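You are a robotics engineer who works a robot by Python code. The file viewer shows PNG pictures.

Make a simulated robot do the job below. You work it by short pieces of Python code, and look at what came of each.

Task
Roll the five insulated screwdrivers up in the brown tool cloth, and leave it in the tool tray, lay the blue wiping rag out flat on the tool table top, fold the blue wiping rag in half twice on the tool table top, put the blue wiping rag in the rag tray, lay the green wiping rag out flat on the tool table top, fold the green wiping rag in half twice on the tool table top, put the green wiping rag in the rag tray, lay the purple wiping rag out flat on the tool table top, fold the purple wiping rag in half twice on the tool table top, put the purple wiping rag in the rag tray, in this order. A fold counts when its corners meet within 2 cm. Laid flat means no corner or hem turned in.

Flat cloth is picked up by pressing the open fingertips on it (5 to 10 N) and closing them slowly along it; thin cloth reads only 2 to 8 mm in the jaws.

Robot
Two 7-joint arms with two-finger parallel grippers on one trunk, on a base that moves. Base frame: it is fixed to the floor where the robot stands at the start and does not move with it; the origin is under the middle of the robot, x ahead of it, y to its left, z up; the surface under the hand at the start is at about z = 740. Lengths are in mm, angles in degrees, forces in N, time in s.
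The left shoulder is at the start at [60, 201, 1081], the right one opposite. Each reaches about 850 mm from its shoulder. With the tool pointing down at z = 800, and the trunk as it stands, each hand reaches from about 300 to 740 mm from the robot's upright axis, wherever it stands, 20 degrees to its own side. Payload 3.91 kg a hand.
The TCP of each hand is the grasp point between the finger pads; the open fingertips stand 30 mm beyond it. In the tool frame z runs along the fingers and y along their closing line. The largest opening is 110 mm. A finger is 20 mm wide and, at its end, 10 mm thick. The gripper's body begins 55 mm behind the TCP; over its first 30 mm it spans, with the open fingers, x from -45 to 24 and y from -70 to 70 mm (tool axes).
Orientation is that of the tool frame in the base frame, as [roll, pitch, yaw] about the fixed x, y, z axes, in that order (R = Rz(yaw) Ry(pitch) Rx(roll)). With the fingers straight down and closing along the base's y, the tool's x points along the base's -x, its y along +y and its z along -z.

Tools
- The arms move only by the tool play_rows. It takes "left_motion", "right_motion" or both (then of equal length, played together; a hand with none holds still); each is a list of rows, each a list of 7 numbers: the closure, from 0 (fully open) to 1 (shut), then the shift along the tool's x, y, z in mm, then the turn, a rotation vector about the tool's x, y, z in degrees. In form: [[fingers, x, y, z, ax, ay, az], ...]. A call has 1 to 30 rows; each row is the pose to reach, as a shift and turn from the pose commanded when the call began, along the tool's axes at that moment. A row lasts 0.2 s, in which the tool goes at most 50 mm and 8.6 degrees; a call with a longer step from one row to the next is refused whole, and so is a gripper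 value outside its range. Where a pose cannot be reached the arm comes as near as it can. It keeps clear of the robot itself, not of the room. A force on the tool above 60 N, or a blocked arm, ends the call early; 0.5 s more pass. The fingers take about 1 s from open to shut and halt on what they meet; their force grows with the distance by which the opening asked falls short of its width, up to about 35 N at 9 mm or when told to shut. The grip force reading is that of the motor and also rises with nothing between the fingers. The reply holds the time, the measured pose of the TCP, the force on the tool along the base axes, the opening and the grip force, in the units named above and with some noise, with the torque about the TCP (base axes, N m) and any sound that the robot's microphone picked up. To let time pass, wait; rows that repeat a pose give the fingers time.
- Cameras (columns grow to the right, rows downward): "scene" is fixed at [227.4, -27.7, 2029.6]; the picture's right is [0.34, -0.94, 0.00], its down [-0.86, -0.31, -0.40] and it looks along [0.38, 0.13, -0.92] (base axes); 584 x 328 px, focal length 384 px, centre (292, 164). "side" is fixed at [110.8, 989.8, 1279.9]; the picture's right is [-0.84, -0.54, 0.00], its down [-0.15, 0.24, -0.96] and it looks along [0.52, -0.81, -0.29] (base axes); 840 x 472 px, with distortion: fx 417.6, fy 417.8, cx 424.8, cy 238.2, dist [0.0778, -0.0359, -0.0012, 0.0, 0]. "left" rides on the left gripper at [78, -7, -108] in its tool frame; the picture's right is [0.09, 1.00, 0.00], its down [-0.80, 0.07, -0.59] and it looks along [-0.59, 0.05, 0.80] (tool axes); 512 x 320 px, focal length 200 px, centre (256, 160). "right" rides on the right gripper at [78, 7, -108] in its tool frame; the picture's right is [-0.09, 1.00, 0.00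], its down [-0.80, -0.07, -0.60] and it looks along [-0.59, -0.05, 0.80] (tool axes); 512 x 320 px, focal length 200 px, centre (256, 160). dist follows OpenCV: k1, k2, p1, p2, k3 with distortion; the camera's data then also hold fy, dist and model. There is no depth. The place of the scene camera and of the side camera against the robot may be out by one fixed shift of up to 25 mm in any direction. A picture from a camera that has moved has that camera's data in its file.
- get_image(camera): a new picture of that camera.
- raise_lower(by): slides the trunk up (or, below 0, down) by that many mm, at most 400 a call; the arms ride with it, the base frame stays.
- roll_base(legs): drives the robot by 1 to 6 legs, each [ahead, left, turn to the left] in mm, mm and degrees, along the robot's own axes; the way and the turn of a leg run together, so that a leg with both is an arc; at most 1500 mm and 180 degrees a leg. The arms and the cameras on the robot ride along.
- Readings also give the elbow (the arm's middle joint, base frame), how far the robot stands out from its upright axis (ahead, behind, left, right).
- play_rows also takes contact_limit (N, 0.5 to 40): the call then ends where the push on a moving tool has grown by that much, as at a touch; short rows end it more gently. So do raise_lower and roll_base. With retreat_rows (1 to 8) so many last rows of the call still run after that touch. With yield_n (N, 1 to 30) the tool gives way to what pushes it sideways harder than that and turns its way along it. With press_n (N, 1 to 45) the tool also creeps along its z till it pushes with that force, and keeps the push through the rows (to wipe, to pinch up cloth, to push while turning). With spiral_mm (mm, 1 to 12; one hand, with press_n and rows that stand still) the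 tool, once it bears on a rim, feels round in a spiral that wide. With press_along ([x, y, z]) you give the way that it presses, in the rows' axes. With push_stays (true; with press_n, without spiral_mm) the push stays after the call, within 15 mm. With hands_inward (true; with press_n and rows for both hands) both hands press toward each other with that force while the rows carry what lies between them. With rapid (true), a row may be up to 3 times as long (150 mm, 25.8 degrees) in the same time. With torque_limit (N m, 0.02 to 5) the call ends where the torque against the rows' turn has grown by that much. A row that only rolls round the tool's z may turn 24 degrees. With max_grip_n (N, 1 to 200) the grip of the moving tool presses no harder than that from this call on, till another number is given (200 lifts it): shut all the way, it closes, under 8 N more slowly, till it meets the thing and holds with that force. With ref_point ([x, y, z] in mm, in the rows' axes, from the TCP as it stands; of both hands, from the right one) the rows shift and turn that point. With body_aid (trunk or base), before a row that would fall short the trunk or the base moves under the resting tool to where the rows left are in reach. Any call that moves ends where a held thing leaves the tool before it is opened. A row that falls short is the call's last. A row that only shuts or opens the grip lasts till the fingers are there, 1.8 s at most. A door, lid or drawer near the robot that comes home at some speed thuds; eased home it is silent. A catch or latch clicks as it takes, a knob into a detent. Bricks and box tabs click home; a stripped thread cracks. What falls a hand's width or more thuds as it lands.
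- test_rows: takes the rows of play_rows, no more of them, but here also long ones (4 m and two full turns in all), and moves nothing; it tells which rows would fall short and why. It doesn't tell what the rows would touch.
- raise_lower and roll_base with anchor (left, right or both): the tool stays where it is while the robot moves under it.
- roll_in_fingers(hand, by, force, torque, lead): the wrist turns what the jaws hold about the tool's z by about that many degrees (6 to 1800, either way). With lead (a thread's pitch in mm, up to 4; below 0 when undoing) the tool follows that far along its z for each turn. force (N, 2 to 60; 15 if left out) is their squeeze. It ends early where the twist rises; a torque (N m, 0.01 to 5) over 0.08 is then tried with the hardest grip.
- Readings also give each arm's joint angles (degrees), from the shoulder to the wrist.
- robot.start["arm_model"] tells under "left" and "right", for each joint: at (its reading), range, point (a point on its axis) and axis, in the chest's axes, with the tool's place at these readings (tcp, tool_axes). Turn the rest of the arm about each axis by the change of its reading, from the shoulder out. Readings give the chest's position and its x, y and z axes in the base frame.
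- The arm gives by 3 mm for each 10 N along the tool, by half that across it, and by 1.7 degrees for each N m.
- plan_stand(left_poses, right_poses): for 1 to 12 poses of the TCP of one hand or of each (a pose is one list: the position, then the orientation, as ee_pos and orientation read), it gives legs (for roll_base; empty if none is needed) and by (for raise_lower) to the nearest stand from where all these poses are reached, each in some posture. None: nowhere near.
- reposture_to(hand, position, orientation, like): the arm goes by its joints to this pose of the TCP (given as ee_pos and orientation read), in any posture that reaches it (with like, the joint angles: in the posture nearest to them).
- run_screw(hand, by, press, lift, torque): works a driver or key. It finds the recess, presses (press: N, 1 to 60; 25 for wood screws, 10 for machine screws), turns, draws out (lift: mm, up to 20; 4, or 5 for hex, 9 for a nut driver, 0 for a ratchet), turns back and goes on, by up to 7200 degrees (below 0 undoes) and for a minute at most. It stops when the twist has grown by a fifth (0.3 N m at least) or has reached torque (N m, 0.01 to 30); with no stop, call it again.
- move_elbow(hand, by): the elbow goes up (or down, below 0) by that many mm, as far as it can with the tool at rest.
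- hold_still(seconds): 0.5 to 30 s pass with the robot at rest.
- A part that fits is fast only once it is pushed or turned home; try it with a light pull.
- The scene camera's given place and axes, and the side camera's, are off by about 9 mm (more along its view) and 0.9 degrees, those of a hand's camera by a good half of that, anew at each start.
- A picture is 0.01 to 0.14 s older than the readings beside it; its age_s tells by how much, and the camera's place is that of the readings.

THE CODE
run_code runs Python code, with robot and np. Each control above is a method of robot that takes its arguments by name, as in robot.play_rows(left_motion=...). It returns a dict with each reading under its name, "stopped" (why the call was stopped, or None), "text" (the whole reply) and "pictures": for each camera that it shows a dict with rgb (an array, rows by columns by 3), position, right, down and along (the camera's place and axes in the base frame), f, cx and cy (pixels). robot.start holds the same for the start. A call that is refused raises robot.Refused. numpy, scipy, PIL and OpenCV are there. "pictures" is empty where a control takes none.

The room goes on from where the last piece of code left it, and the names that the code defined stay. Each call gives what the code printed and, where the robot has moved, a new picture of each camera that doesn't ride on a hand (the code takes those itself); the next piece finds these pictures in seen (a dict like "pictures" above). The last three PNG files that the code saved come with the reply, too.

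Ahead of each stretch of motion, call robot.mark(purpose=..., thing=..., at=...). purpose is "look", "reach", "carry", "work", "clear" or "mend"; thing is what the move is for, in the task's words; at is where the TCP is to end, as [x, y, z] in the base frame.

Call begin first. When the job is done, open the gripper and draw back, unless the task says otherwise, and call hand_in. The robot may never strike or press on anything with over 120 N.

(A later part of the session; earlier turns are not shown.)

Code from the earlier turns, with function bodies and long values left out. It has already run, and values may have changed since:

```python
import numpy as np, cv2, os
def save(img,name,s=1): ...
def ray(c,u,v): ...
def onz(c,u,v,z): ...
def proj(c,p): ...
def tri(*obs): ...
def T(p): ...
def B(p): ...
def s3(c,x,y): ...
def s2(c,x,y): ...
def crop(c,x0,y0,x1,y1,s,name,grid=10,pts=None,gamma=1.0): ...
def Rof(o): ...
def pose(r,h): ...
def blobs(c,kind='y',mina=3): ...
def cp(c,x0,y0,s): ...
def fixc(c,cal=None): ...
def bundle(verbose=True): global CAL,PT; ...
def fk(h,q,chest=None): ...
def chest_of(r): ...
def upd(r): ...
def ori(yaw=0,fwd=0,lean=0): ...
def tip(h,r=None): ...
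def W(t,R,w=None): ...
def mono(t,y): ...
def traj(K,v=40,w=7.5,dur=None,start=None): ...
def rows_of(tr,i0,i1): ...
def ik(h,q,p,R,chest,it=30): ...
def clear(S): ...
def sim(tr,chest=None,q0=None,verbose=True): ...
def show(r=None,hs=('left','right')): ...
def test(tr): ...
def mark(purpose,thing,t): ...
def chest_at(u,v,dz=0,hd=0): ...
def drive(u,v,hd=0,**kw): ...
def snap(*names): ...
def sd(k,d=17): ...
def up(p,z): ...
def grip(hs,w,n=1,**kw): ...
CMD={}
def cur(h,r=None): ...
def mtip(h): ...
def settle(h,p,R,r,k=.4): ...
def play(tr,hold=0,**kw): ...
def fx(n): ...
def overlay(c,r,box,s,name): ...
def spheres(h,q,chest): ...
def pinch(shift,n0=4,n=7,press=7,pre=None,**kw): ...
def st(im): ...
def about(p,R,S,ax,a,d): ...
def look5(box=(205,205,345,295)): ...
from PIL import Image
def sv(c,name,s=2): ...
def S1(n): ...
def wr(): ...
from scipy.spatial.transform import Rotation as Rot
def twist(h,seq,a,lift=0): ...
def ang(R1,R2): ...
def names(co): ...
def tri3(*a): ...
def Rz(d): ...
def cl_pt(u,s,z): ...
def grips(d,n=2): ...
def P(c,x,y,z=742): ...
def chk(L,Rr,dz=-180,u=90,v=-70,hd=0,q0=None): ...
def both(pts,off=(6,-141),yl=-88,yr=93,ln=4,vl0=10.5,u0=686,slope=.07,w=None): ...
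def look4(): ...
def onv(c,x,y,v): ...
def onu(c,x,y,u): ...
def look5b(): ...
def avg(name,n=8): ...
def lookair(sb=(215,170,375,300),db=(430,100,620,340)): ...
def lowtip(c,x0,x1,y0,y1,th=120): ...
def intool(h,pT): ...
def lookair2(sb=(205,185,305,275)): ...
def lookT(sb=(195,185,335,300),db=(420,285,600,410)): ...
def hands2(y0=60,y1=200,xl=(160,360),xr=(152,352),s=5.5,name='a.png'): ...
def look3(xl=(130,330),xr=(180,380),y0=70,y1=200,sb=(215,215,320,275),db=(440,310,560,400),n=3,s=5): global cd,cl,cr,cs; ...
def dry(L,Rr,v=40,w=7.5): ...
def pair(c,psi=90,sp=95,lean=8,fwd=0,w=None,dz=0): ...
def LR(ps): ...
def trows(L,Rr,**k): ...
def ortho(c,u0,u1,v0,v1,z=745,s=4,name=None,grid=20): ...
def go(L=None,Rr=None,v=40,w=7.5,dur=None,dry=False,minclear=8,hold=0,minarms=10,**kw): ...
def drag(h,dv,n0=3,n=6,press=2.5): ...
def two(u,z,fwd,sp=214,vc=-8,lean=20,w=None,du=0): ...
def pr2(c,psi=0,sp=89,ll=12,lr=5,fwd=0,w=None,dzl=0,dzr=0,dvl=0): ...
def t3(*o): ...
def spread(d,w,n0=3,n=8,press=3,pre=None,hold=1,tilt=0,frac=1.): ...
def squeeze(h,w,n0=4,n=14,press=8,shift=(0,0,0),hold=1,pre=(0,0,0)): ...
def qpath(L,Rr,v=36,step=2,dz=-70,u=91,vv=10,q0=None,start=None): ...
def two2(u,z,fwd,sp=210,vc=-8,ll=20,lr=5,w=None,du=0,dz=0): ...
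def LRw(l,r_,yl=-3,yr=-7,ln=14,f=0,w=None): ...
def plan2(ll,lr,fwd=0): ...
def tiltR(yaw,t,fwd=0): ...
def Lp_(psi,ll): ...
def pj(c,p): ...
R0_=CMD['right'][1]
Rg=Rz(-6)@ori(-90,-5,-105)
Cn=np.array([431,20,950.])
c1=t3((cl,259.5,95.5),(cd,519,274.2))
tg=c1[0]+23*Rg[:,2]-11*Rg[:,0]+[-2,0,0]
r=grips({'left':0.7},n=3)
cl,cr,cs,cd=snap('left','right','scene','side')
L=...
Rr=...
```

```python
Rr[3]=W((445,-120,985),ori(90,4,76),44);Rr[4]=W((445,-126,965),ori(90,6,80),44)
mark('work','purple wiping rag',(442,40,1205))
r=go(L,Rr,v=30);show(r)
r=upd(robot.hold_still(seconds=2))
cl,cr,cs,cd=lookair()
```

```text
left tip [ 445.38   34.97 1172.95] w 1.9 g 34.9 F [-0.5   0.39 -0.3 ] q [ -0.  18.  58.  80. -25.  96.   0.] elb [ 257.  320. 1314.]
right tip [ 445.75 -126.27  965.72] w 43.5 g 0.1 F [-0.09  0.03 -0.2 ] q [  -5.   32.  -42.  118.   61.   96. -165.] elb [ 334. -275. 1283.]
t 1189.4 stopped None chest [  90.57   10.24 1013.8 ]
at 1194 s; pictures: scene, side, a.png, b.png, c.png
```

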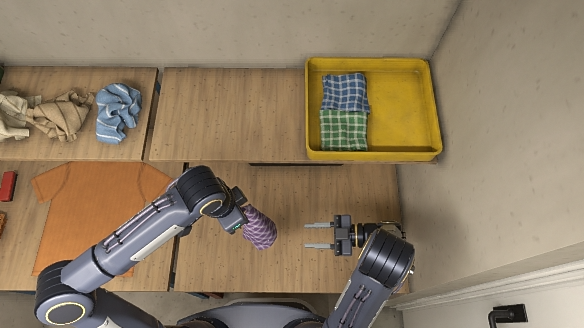

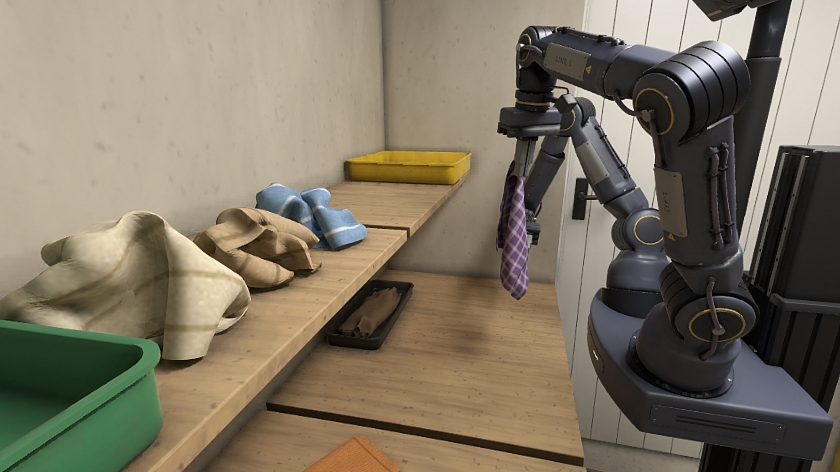

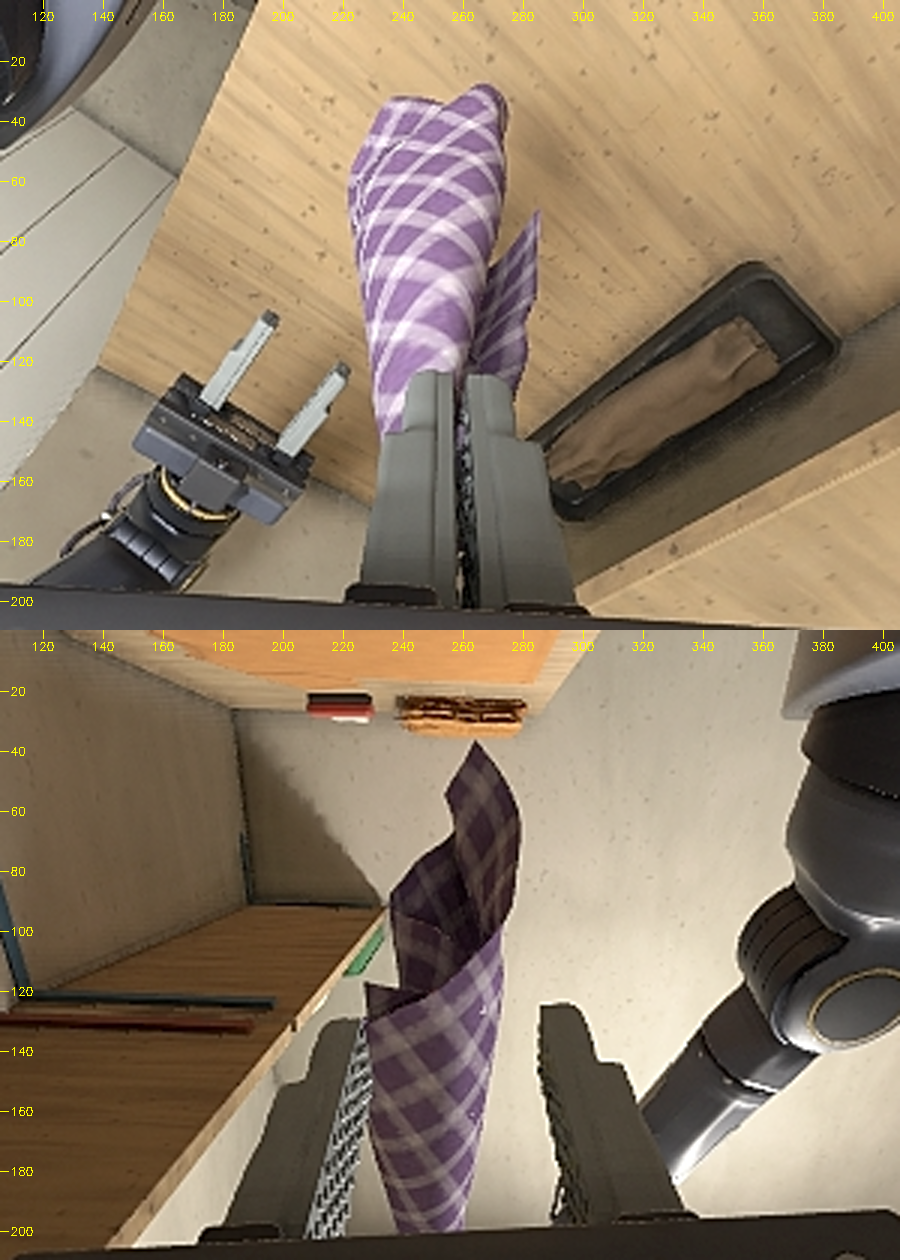

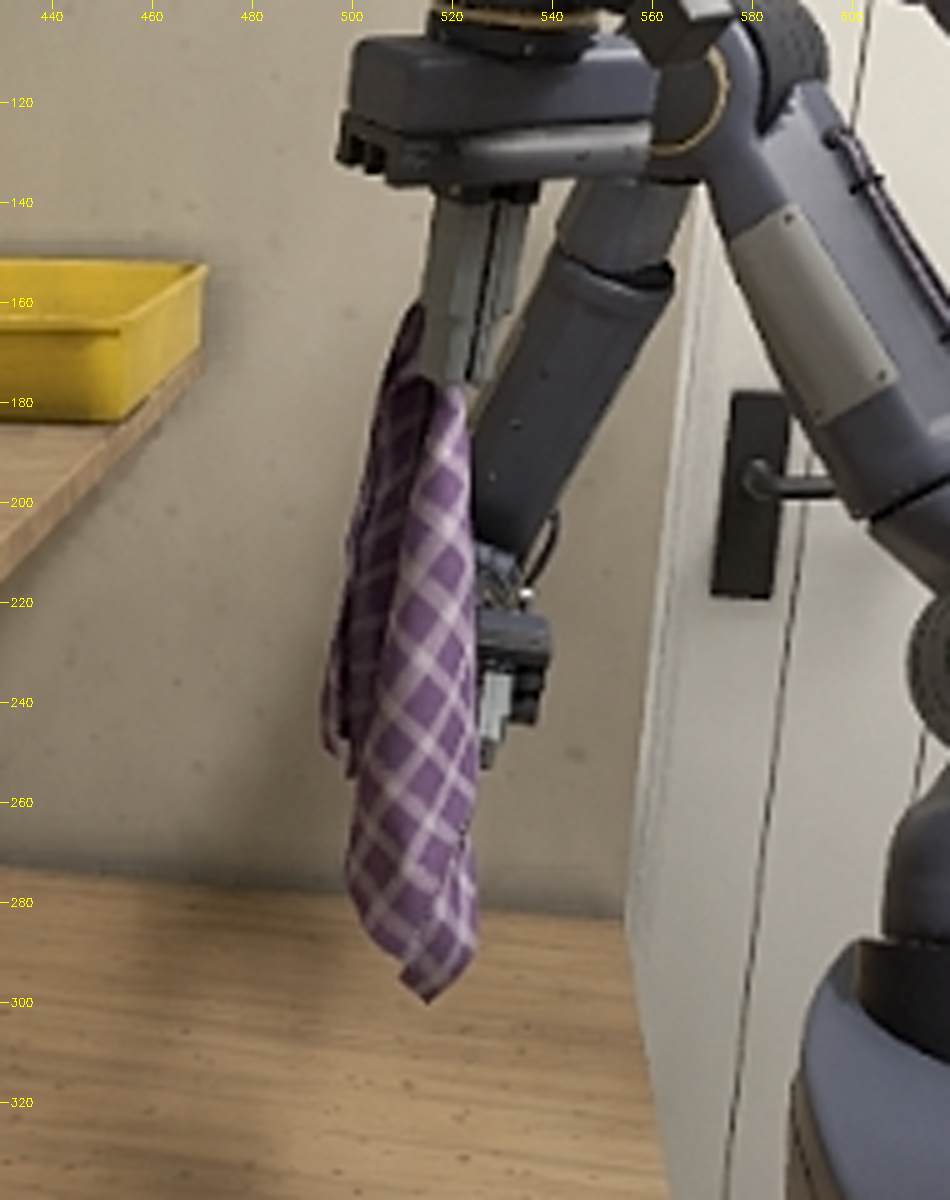

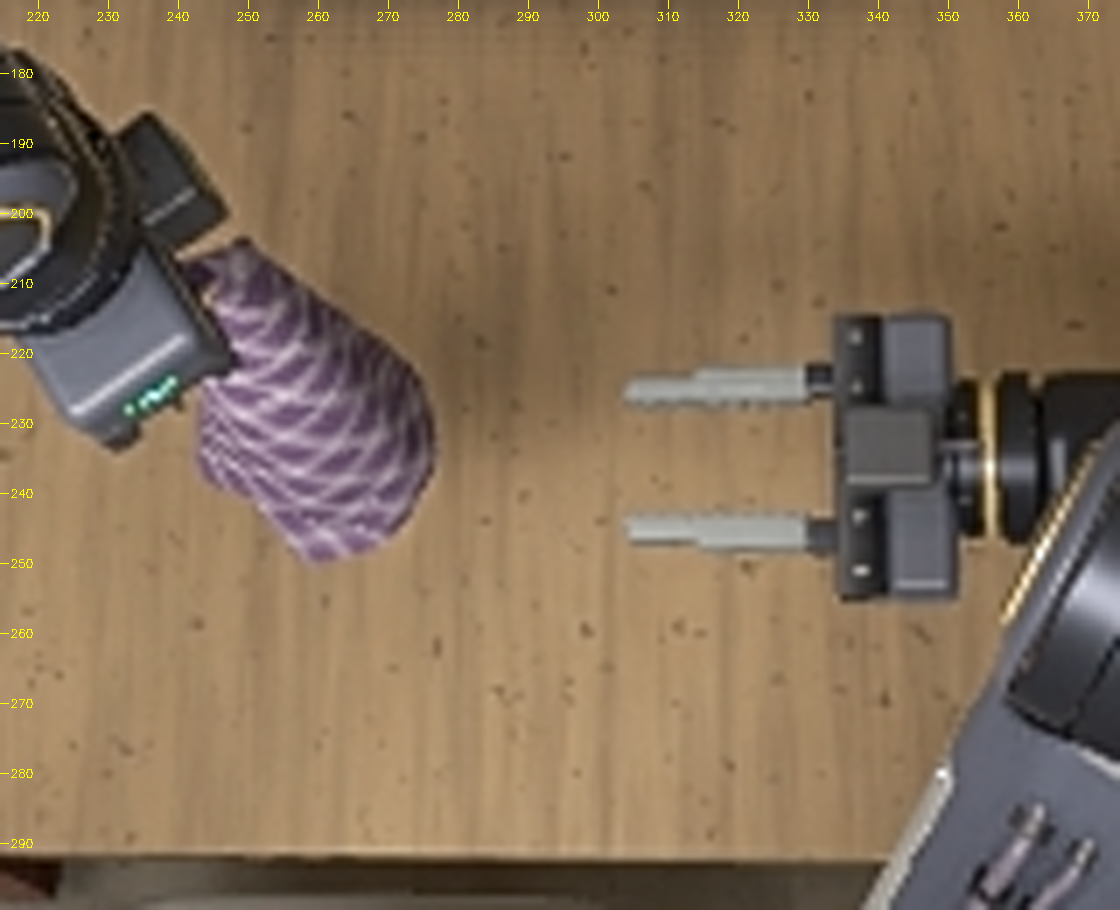

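```python
cl,cr,cs,cd=[avg(k,4) for k in('left','right','scene','side')]
crop(cl,210,20,300,150,8,'a.png',grid=5,gamma=.8);crop(cd,480,200,545,305,10,'b.png',grid=5,gamma=.75);crop(cr,215,30,290,200,6.5,'c.png',grid=5,gamma=.6)
print(t3((cl,285.5,69.5),(cr,227,117.5)),t3((cl,285.5,69.5),(cd,496,251),(cr,227,117.5)))
print('lowest',t3((cr,264,36),(cd,515,300)))
```

```text
(array([490.3,  33.5, 989.4]), [2.2, 2.2]) (array([487.8,  34.2, 996.6]), [2.7, 7.9, 7.6])
lowest (array([438.6,  11.7, 883.4]), [1.2, 1.2])
at 1196 s; pictures: a.png, b.png, c.png
```

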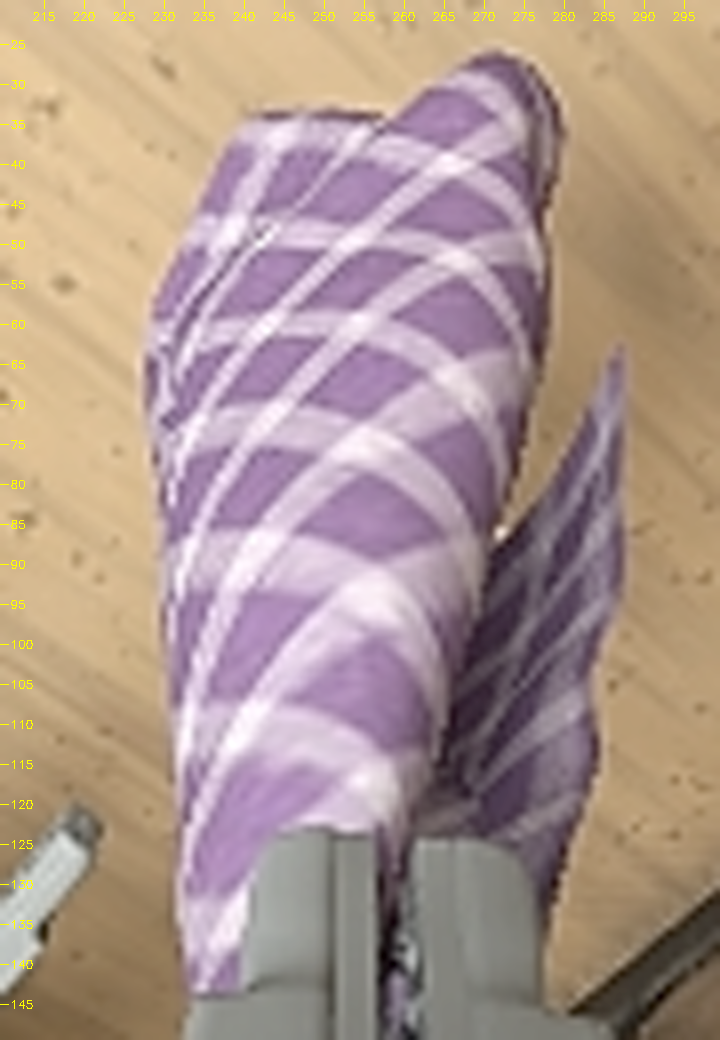

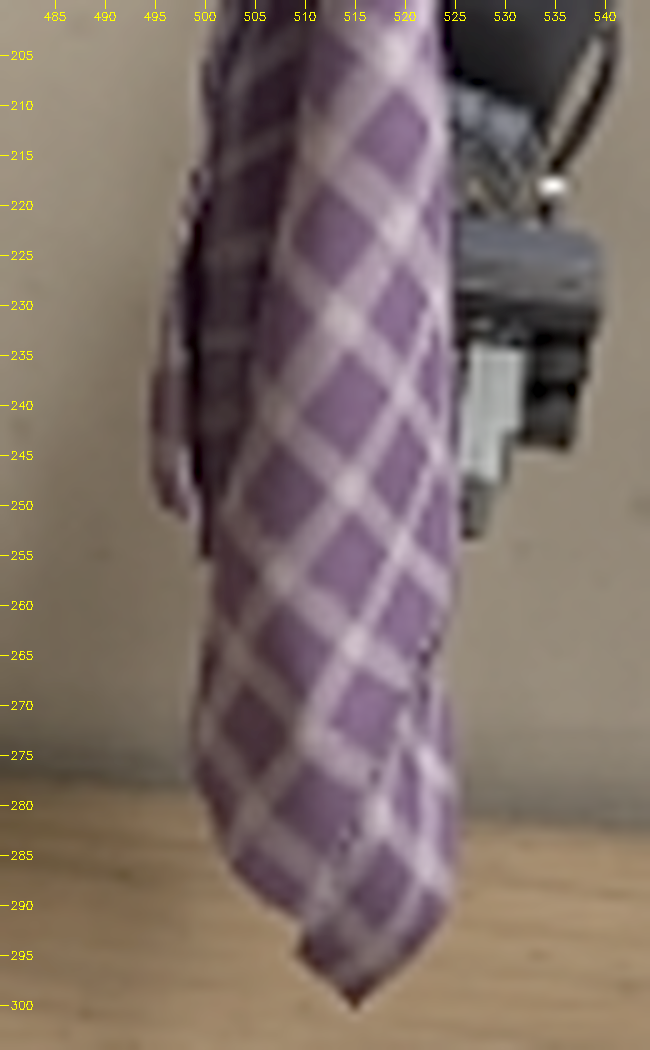

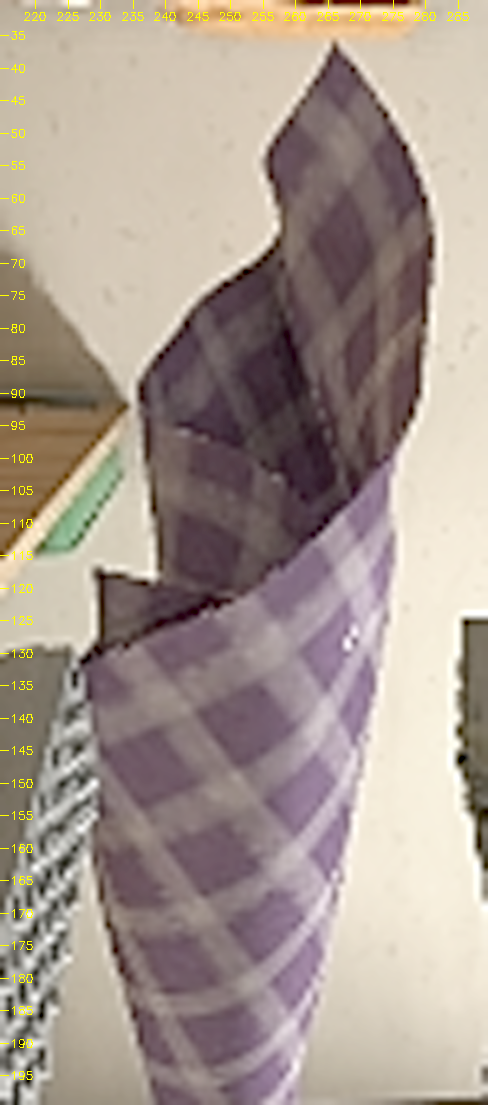

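```python
print([j['range'] for j in robot.start['arm_model']['left']['joints']] if 'joints' in robot.start['arm_model']['left'] else robot.start['arm_model']['left'].keys())
R0_=CMD['left'][1]
L=[W((445,35,1168),Rz(-40)@R0_),W((445,33,1160),Rz(-80)@R0_),W((445,31,1152),Rz(-120)@R0_),W((445,30,1145),Rz(-162)@R0_)]
qpath(L,None,v=20,step=3)
for yw in(10,20,30):
    Rg=Rz(yw)@ori(90,0,82);Cn=np.array([445,30,960.])+Rz(-162)@np.array([42,0,0.])
    tg=Cn+24*Rg[:,2]-10*Rg[:,0]
    chk(None,[W(tg-70*Rg[:,2],Rg),W(tg,Rg)],dz=-70,u=91,v=10)
```

```text
dict_keys(['at', 'range', 'point', 'axis', 'slides', 'tcp', 'tool_axes'])
l 0 [ 445.   35. 1174.] e0 [  0  18  58  80 -25  96   0] (179, 'body-shelf')
l 3 [ 445.   35. 1172.] e0 [  2  20  61  79 -25  97 -12] (172, 'body-shelf')
l 6 [ 445.   35. 1168.] e0 [  4  25  66  77 -25 101 -34] (165, 'body-shelf')
l 9 [ 445.   34. 1164.] e0 [  4  30  70  74 -28 106 -52] (162, 'body-shelf')
l 12 [ 445.   33. 1160.] e0 [  2  36  73  72 -31 111 -70] (163, 'body-shelf')
l 15 [ 445.   32. 1155.] e2 [ -1  38  72  70 -33 115 -91] (153, 'cam-shelf')
l 18 [ 445.   31. 1151.] e3 [  -8   35   60   69  -30  115 -116] (147, 'cam-shelf')
l 21 [ 445.   30. 1147.] e3 [ -14   33   51   69  -30  115 -143] (135, 'cam-ytray')
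l 24 [ 445.   30. 1145.] e1 [ -17   32   47   70  -30  115 -157] (128, 'cam-ytray')
 r [413. -26. 976.] e0 (129, 'body-shelf') [ -18   34  -35  123   66   90 -158]
 r [401.  42. 967.] e0 (142, 'cam-table') [ -24   37  -29  127   78   83 -160]
 r [420. -24. 976.] e0 (94, 'wrist-shelf') [ -18   38  -33  114   61   96 -155]
 r [396.  41. 967.] e0 (117, 'fore-shelf') [ -25   41  -28  120   70   88 -157]
 r [427. -21. 976.] e0 (60, 'fore-shelf') [ -18   43  -30  105   56  101 -152]
 r [392.  39. 967.] e0 (91, 'fore-shelf') [ -25   44  -27  113   63   93 -154]
at 1196 s; pictures: none, as the robot has not moved
```

```python
print(robot.start['arm_model']['left']['range'])
def hold_R(a,k):
    R=Rz(a)@R0_;z=R[:,2];ax=np.cross(z,[0,0,-1.]);an=np.degrees(np.arcsin(np.linalg.norm(ax)))
    return Rot.from_rotvec(ax/np.linalg.norm(ax)*np.radians(an*k)).as_matrix()@R
L=[W((447,35,1160),hold_R(-40,.1)),W((451,33,1146),hold_R(-80,.25)),W((456,31,1132),hold_R(-120,.4)),W((460,30,1120),hold_R(-162,.5))]
Rg=Rz(20)@ori(90,0,82)
Rr=[W((446,-122,962),Rz(4)@ori(90,5,80),42),W((447,-112,957),Rz(9)@ori(90,3,81),38),W((448,-100,952),Rz(15)@ori(90,1,82),36),W((448,-85,948),Rg,34)]
qpath(L,Rr,v=20,step=6);dry(L,Rr,v=20,w=6.5);trows(L,Rr,v=20,w=6.5)
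```

```text
[[-129.0, 129.0], [-84.0, 118.0], [-147.0, 147.0], [2.0, 152.0], [-164.0, 164.0], [-115.0, 115.0], [-172.0, 172.0]]
l 0 [ 445.   35. 1174.] e0 [  0  18  58  80 -25  96   0] (179, 'body-shelf')
l 6 [ 447.   35. 1161.] e0 [  4  25  65  78 -26 101 -34] (158, 'body-shelf')
l 12 [ 451.   33. 1146.] e0 [  2  36  73  75 -34 109 -71] (151, 'body-shelf')
l 18 [ 456.   31. 1131.] e0 [   0   42   77   74  -42  115 -109] (135, 'cam-shelf')
l 24 [ 460.   30. 1120.] e0 [  -1   43   76   76  -45  115 -146] (121, 'cam-ytray')
r 0 [ 445. -126.  965.] e0 [  -5   32  -41  118   61   96 -165] (70, 'wrist-wallR')
r 6 [ 446. -122.  962.] e0 [  -5   34  -40  116   60   97 -164] (74, 'wrist-wallR')
r 12 [ 447. -112.  957.] e0 [  -6   38  -38  112   58  100 -162] (87, 'wrist-wallR')
r 18 [448. -98. 951.] e0 [  -7   42  -36  108   57  102 -160] (95, 'fore-shelf')
r 24 [448. -85. 948.] e0 [  -9   44  -35  105   56  103 -158] (82, 'fore-shelf')
 sim left rows 26 clear (121, 'cam-ytray', 26) ikerr 0.3 q [  -2.   43.   76.   76.  -45.  115. -146.] elbow [ 380.  291. 1247.]
 sim right rows 26 clear (70, 'wrist-wallR', 0) ikerr 0.0 q [  -8.   44.  -35.  105.   56.  103. -158.] elbow [ 385. -241. 1251.]
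 arms (136, 'body/upper', 25)
every row is in reach
at 1196 s; pictures: scene, side
```

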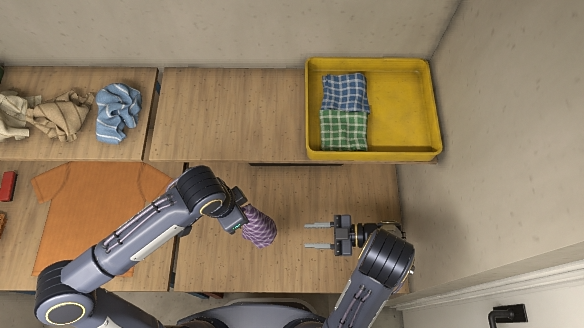

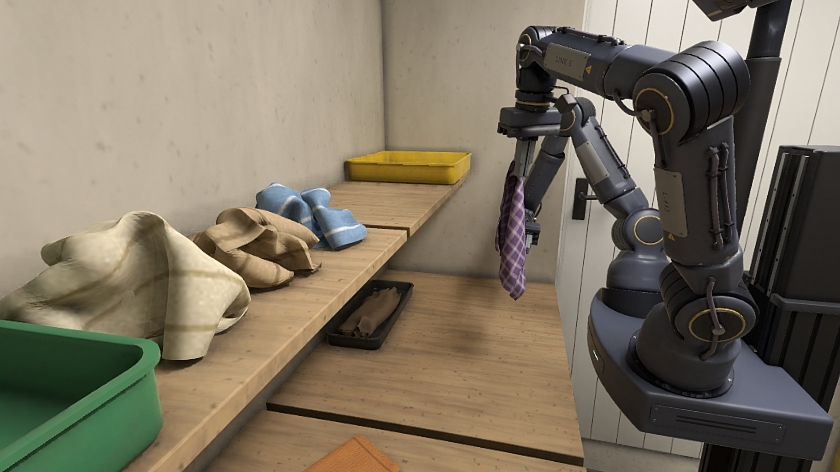

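```python
L=[W((447,35,1160),hold_R(-40,.15)),W((451,33,1146),hold_R(-80,.4)),W((456,31,1132),hold_R(-120,.65)),W((460,30,1120),hold_R(-162,.8))]
mark('work','purple wiping rag',(460,30,1150))
r=go(L,Rr,v=20,w=6.5);show(r)
r=upd(robot.hold_still(seconds=2))
cl,cr,cs,cd=snap('left','right','scene','side')
crop(cr,190,40,330,200,6,'a.png',grid=5,gamma=.7);crop(cd,480,190,570,330,7,'b.png',grid=5,gamma=.8);crop(cl,200,10,320,150,7,'c.png',grid=10,gamma=.8);
```

```text
left tip [ 459.44   29.77 1119.22] w 1.9 g 34.7 F [-0.37  0.45 -0.5 ] q [  -1.   37.   70.   79.  -41.  108. -149.] elb [ 351.  302. 1266.]
right tip [448.71 -87.25 948.48] w 35.0 g 0.1 F [ 0.48  0.46 -0.6 ] q [   1.   41.  -22.  105.   51.   97. -154.] elb [ 372. -281. 1245.]
t 1201.4 stopped None chest [  90.85   10.14 1013.7 ]
at 1204 s; pictures: scene, side, a.png, b.png, c.png
```

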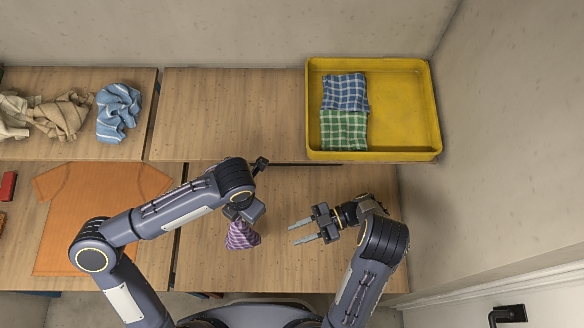

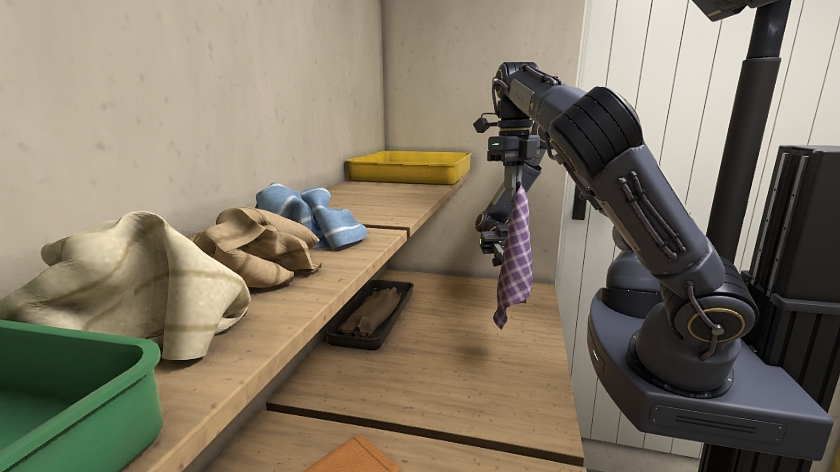

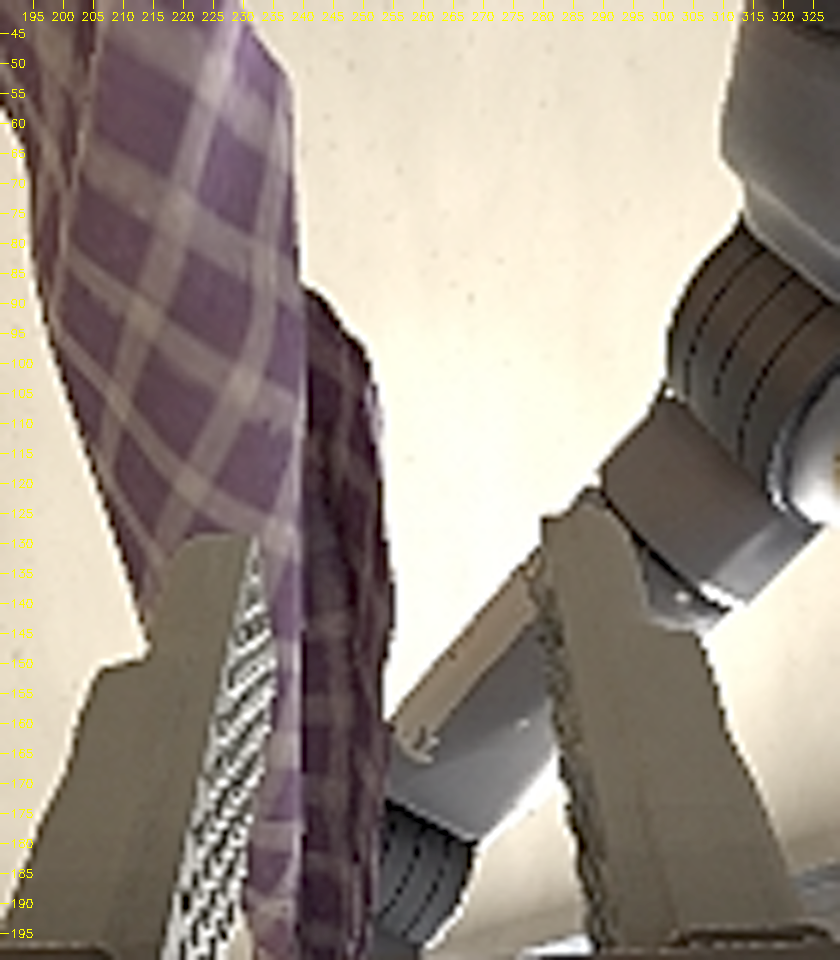

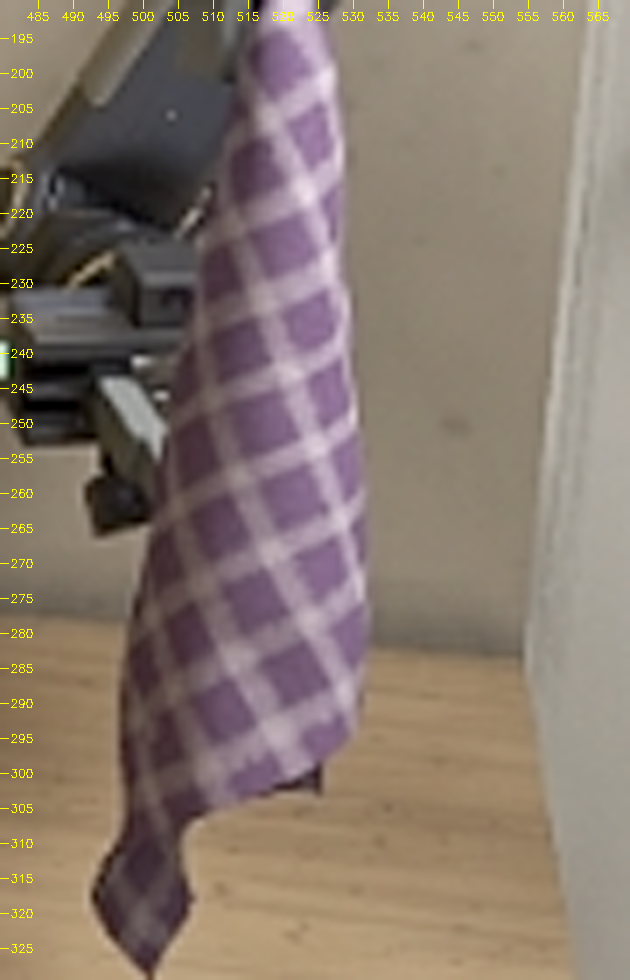

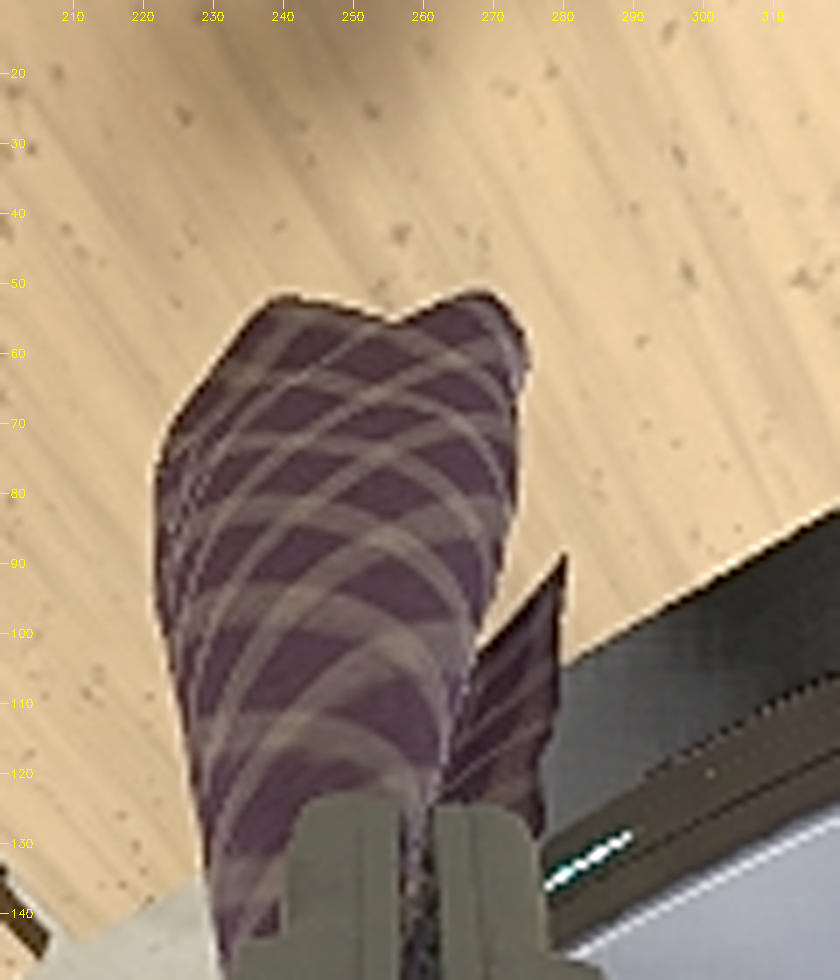

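```python
print(t3((cl,280,89),(cd,525,303)))
q=t3((cl,280,89),(cd,525,303))[0];print(pj(cr,q),pj(cs,q))
ims=[]
import time
for k in range(4):
    cl,cr,cd=snap('left','right','side');ims.append(np.vstack([crop(cl,240,60,300,130,4.6,None,grid=10,gamma=.7),crop(cr,215,60,275,160,4.6,None,grid=10,gamma=.6)]))
Image.fromarray(np.hstack(ims)).save('a.png')
crop(cr,215,65,285,175,9,'b.png',grid=5,gamma=.5);crop(cd,505,270,545,315,20,'c.png',grid=5,gamma=.7);
```

```text
(array([408.4,  20.7, 885.4]), [7.3, 7.3])
(np.float64(252.3), np.float64(50.5)) (np.float64(254.2), np.float64(252.9))
at 1204 s; pictures: a.png, b.png, c.png
```

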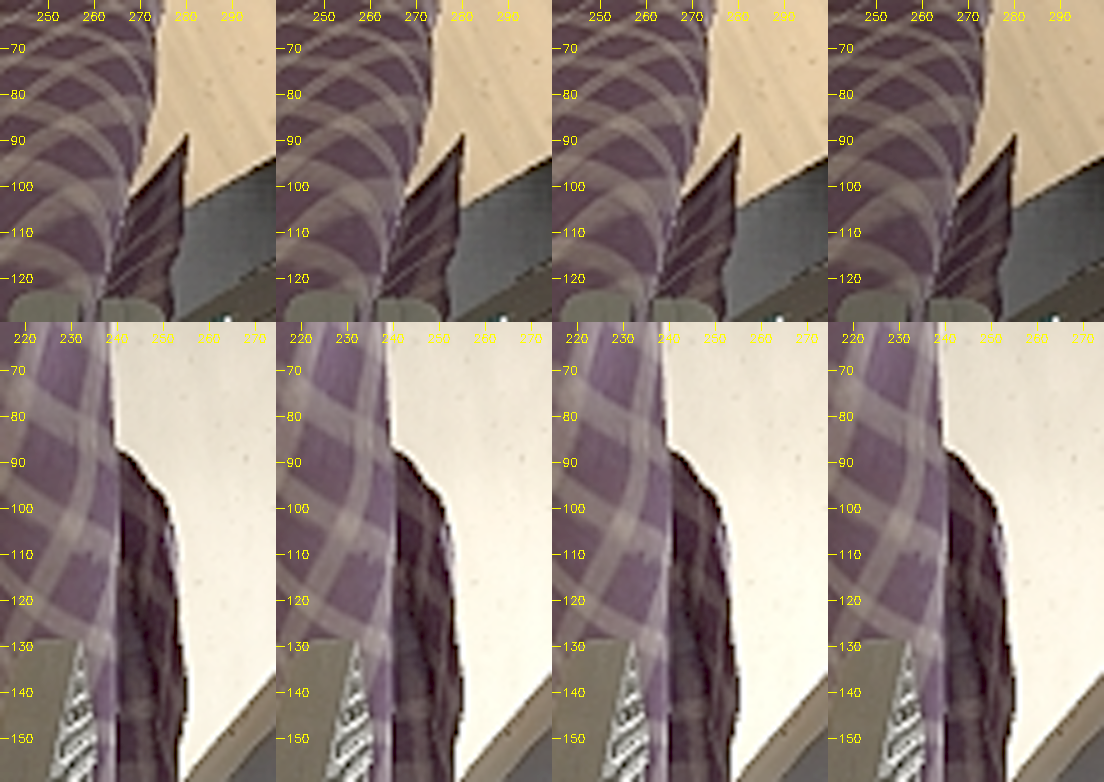

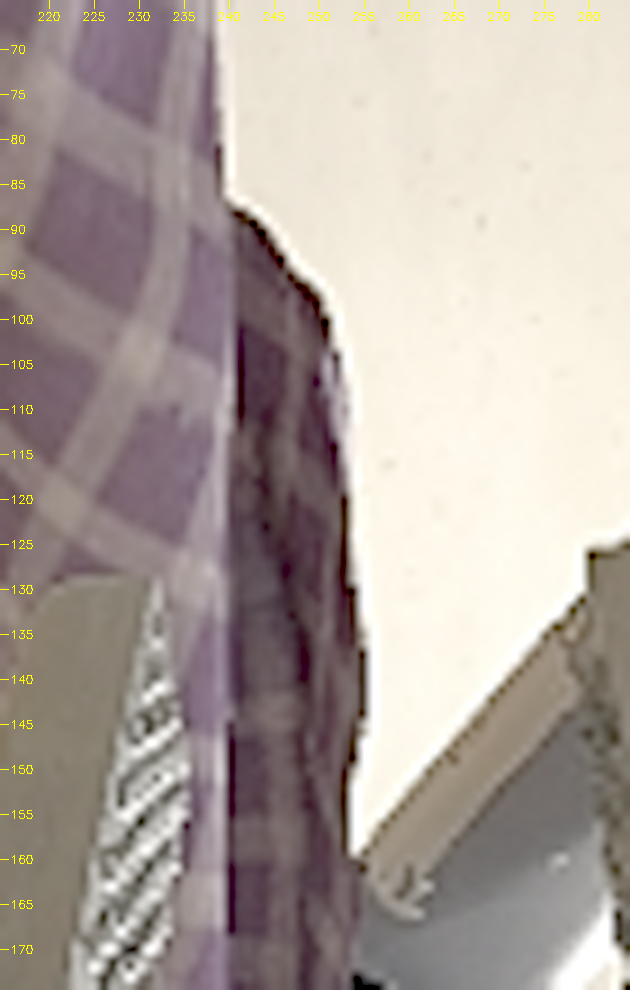

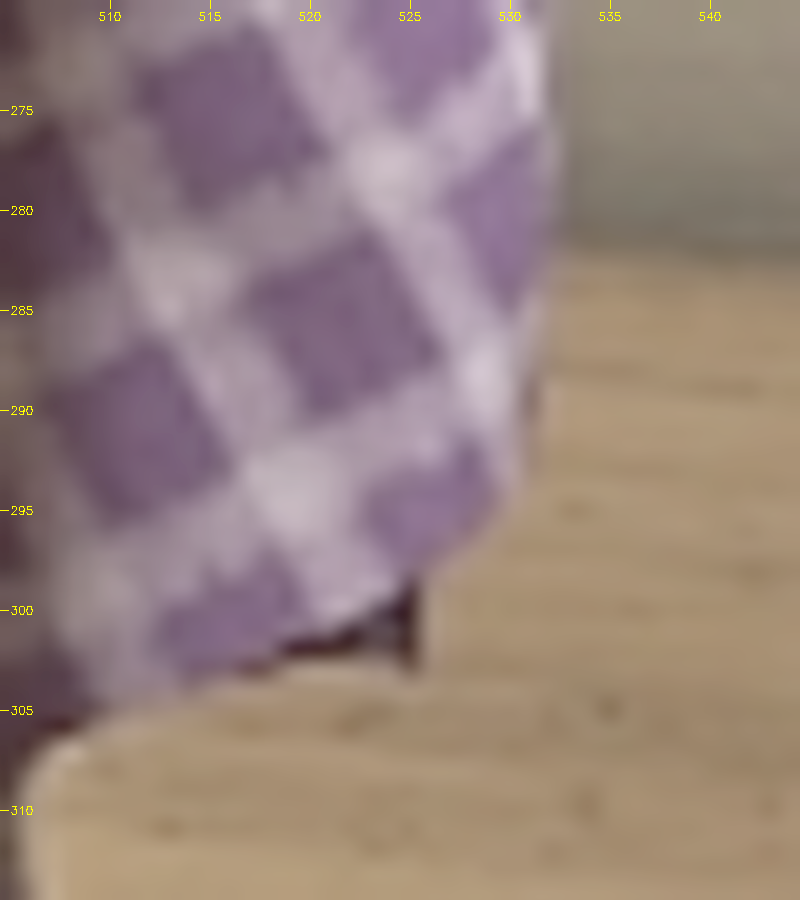

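```python
import linecache
cl,cr,cs,cd=lookair((0,0,584,328),(300,100,700,400)) if False else (cl,cr,cs,cd)
print(t3((cl,280,89),(cr,251,98)))
print(tip('left'),tip('right'))
print(Rg)
```

```text
(array([417.4,  15.3, 935.7]), [0.8, 0.8])
[ 459.78   29.91 1119.69] [448.28 -85.9  948.19]
[[ 0.05 -0.94 -0.34]
 [-0.13 -0.34  0.93]
 [-0.99  0.   -0.14]]
at 1204 s; pictures: none, as the robot has not moved
```

```python
cl,cr,cs,cd=[avg(k,3) for k in('left','right','scene','side')]
pc=np.array([417.4,15.3,935.7])
for c in (cl,cr,cs,cd): print(pj(c,pc))
im=np.vstack([crop(cl,200,30,380,150,6,None,grid=10,gamma=.8),crop(cr,170,30,350,150,6,None,grid=10,gamma=.8)]);Image.fromarray(im).save('a.png')
crop(cd,450,170,600,340,6,'b.png',grid=10,gamma=.8);crop(cs,215,190,345,310,8,'c.png',grid=10,gamma=.8)
```

```text
(np.float64(280.4), np.float64(89.4))
(np.float64(250.4), np.float64(97.9))
(np.float64(254.7), np.float64(246.6))
(np.float64(525.2), np.float64(279.9))
at 1204 s; pictures: a.png, b.png, c.png
```

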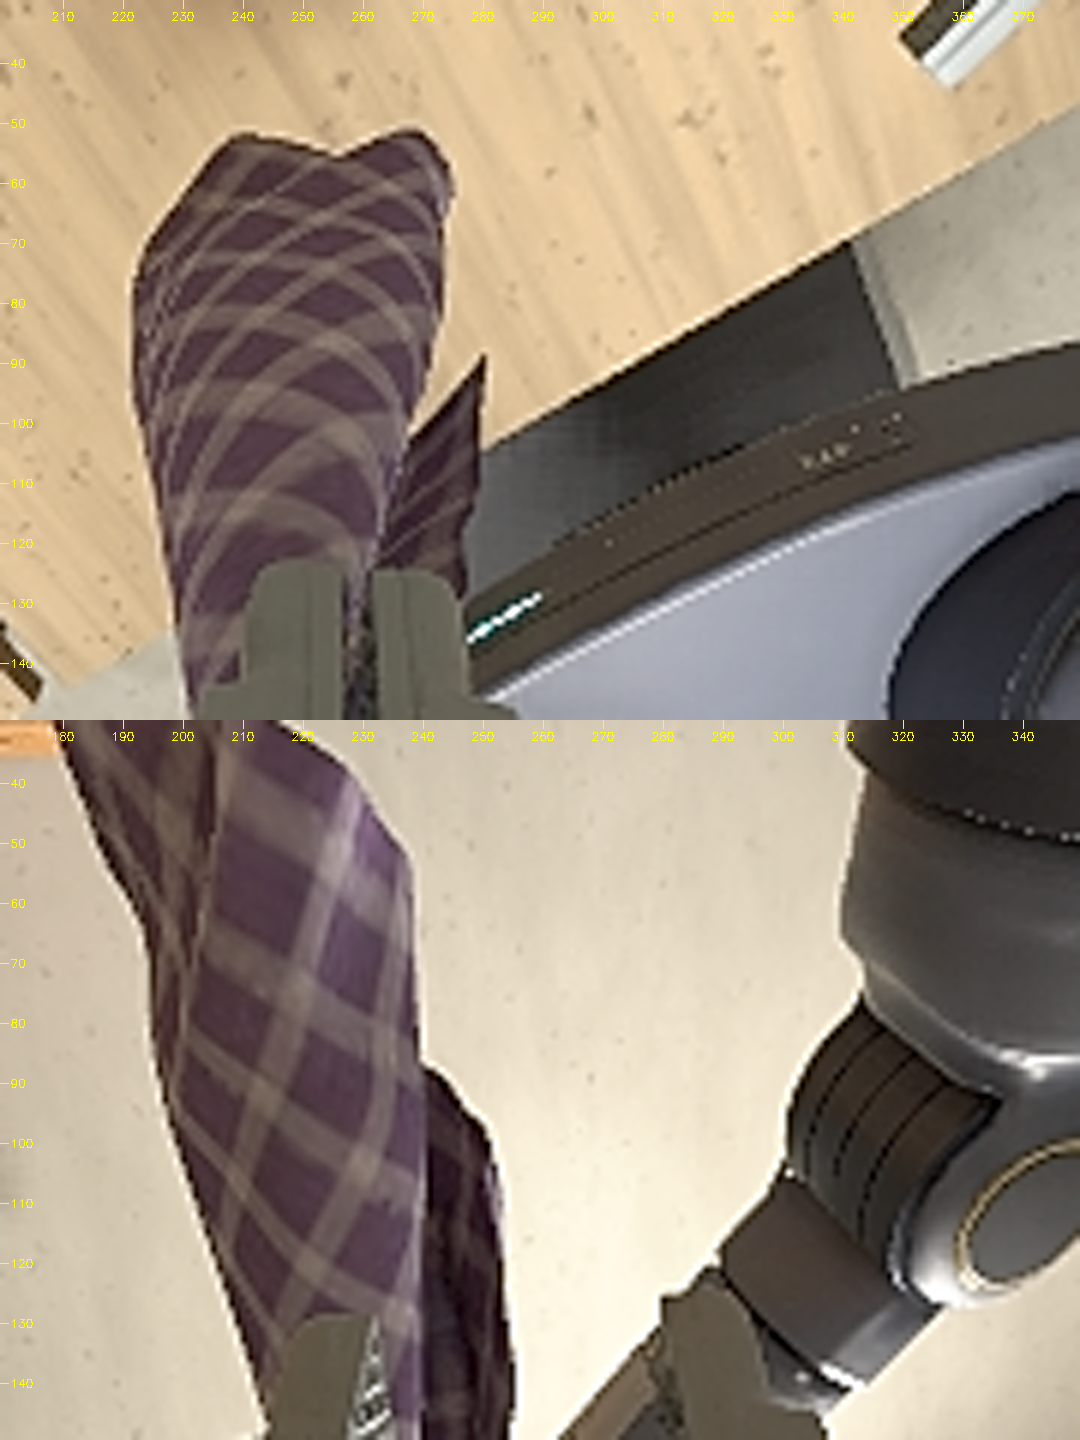

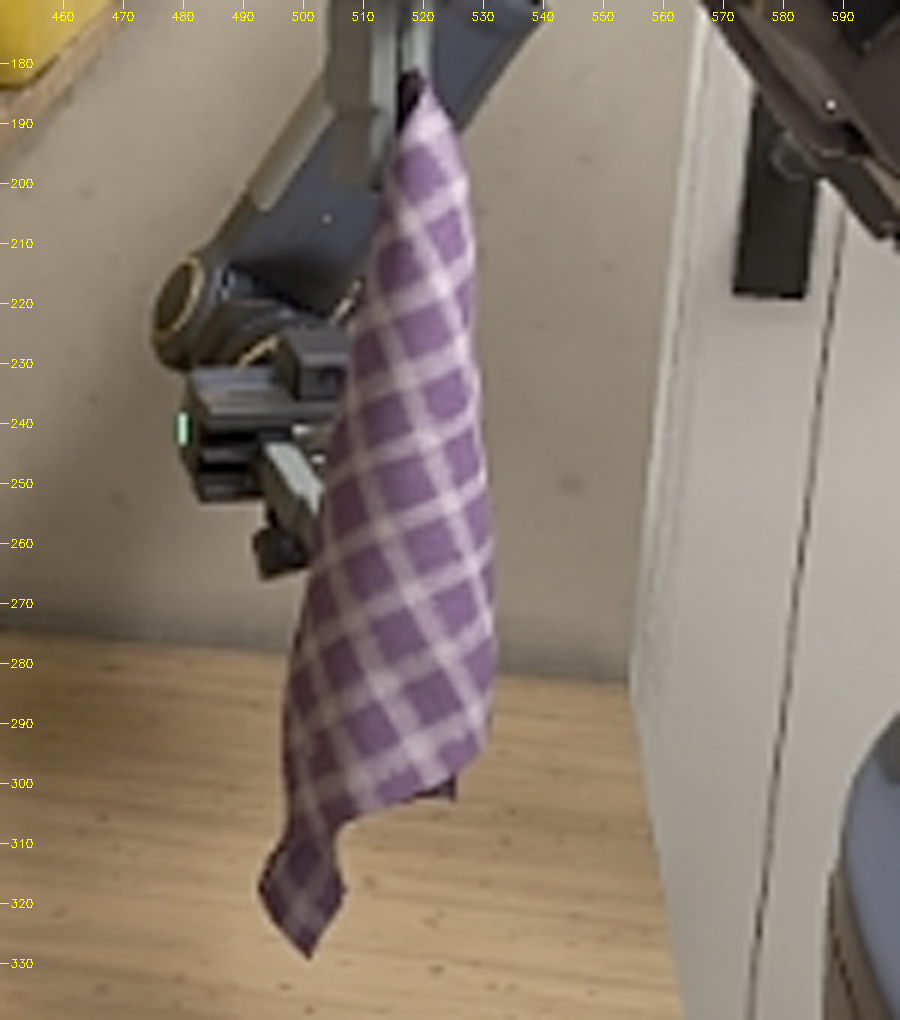

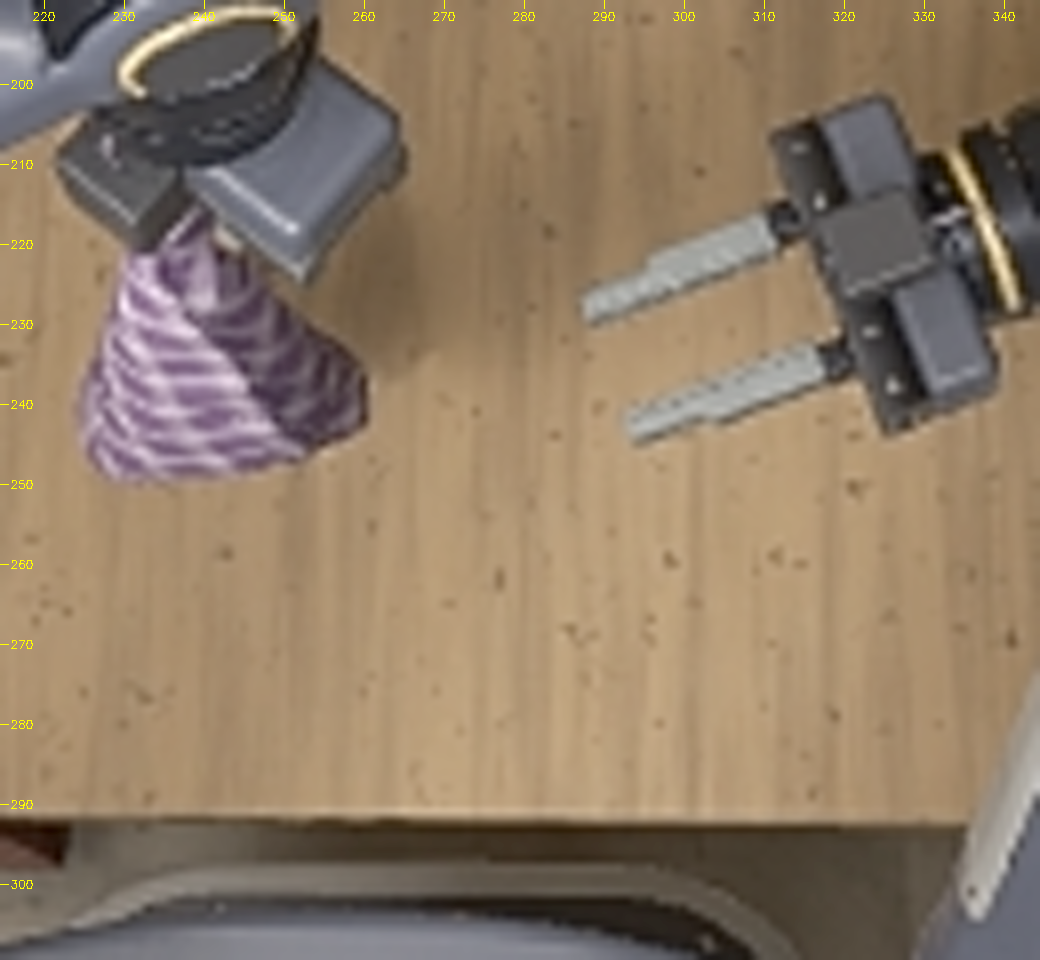

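```python
a=ortho(cl,360,540,-110,110,938,4,'a.png');b=ortho(cs,360,540,-110,110,938,4,'b.png')
# side cam lengths
def hitv(c,x,y,v):
    p1=P(c,x,y,700);p2=P(c,x,y,1000)
    p1=np.array(p1,float);p2=np.array(p2,float)
    s=(v-p1[1])/(p2[1]-p1[1]);return (p1+s*(p2-p1)).round(0)
for xy in [(519,183),(513,201),(501,329),(525,303),(531,290)]:
    print(xy,hitv(cd,*xy,30),hitv(cd,*xy,60))
print(pj(cd,tip('left')))
```

```text
(519, 183) [ 447.   30. 1154.] [ 446.   60. 1158.]
(513, 201) [ 456.   30. 1116.] [ 456.   60. 1121.]
(501, 329) [464.  30. 816.] [463.  60. 832.]
(525, 303) [415.  30. 887.] [416.  60. 901.]
(531, 290) [405.  30. 919.] [406.  60. 932.]
(np.float64(511.0), np.float64(199.1))
at 1204 s; pictures: a.png, b.png
```

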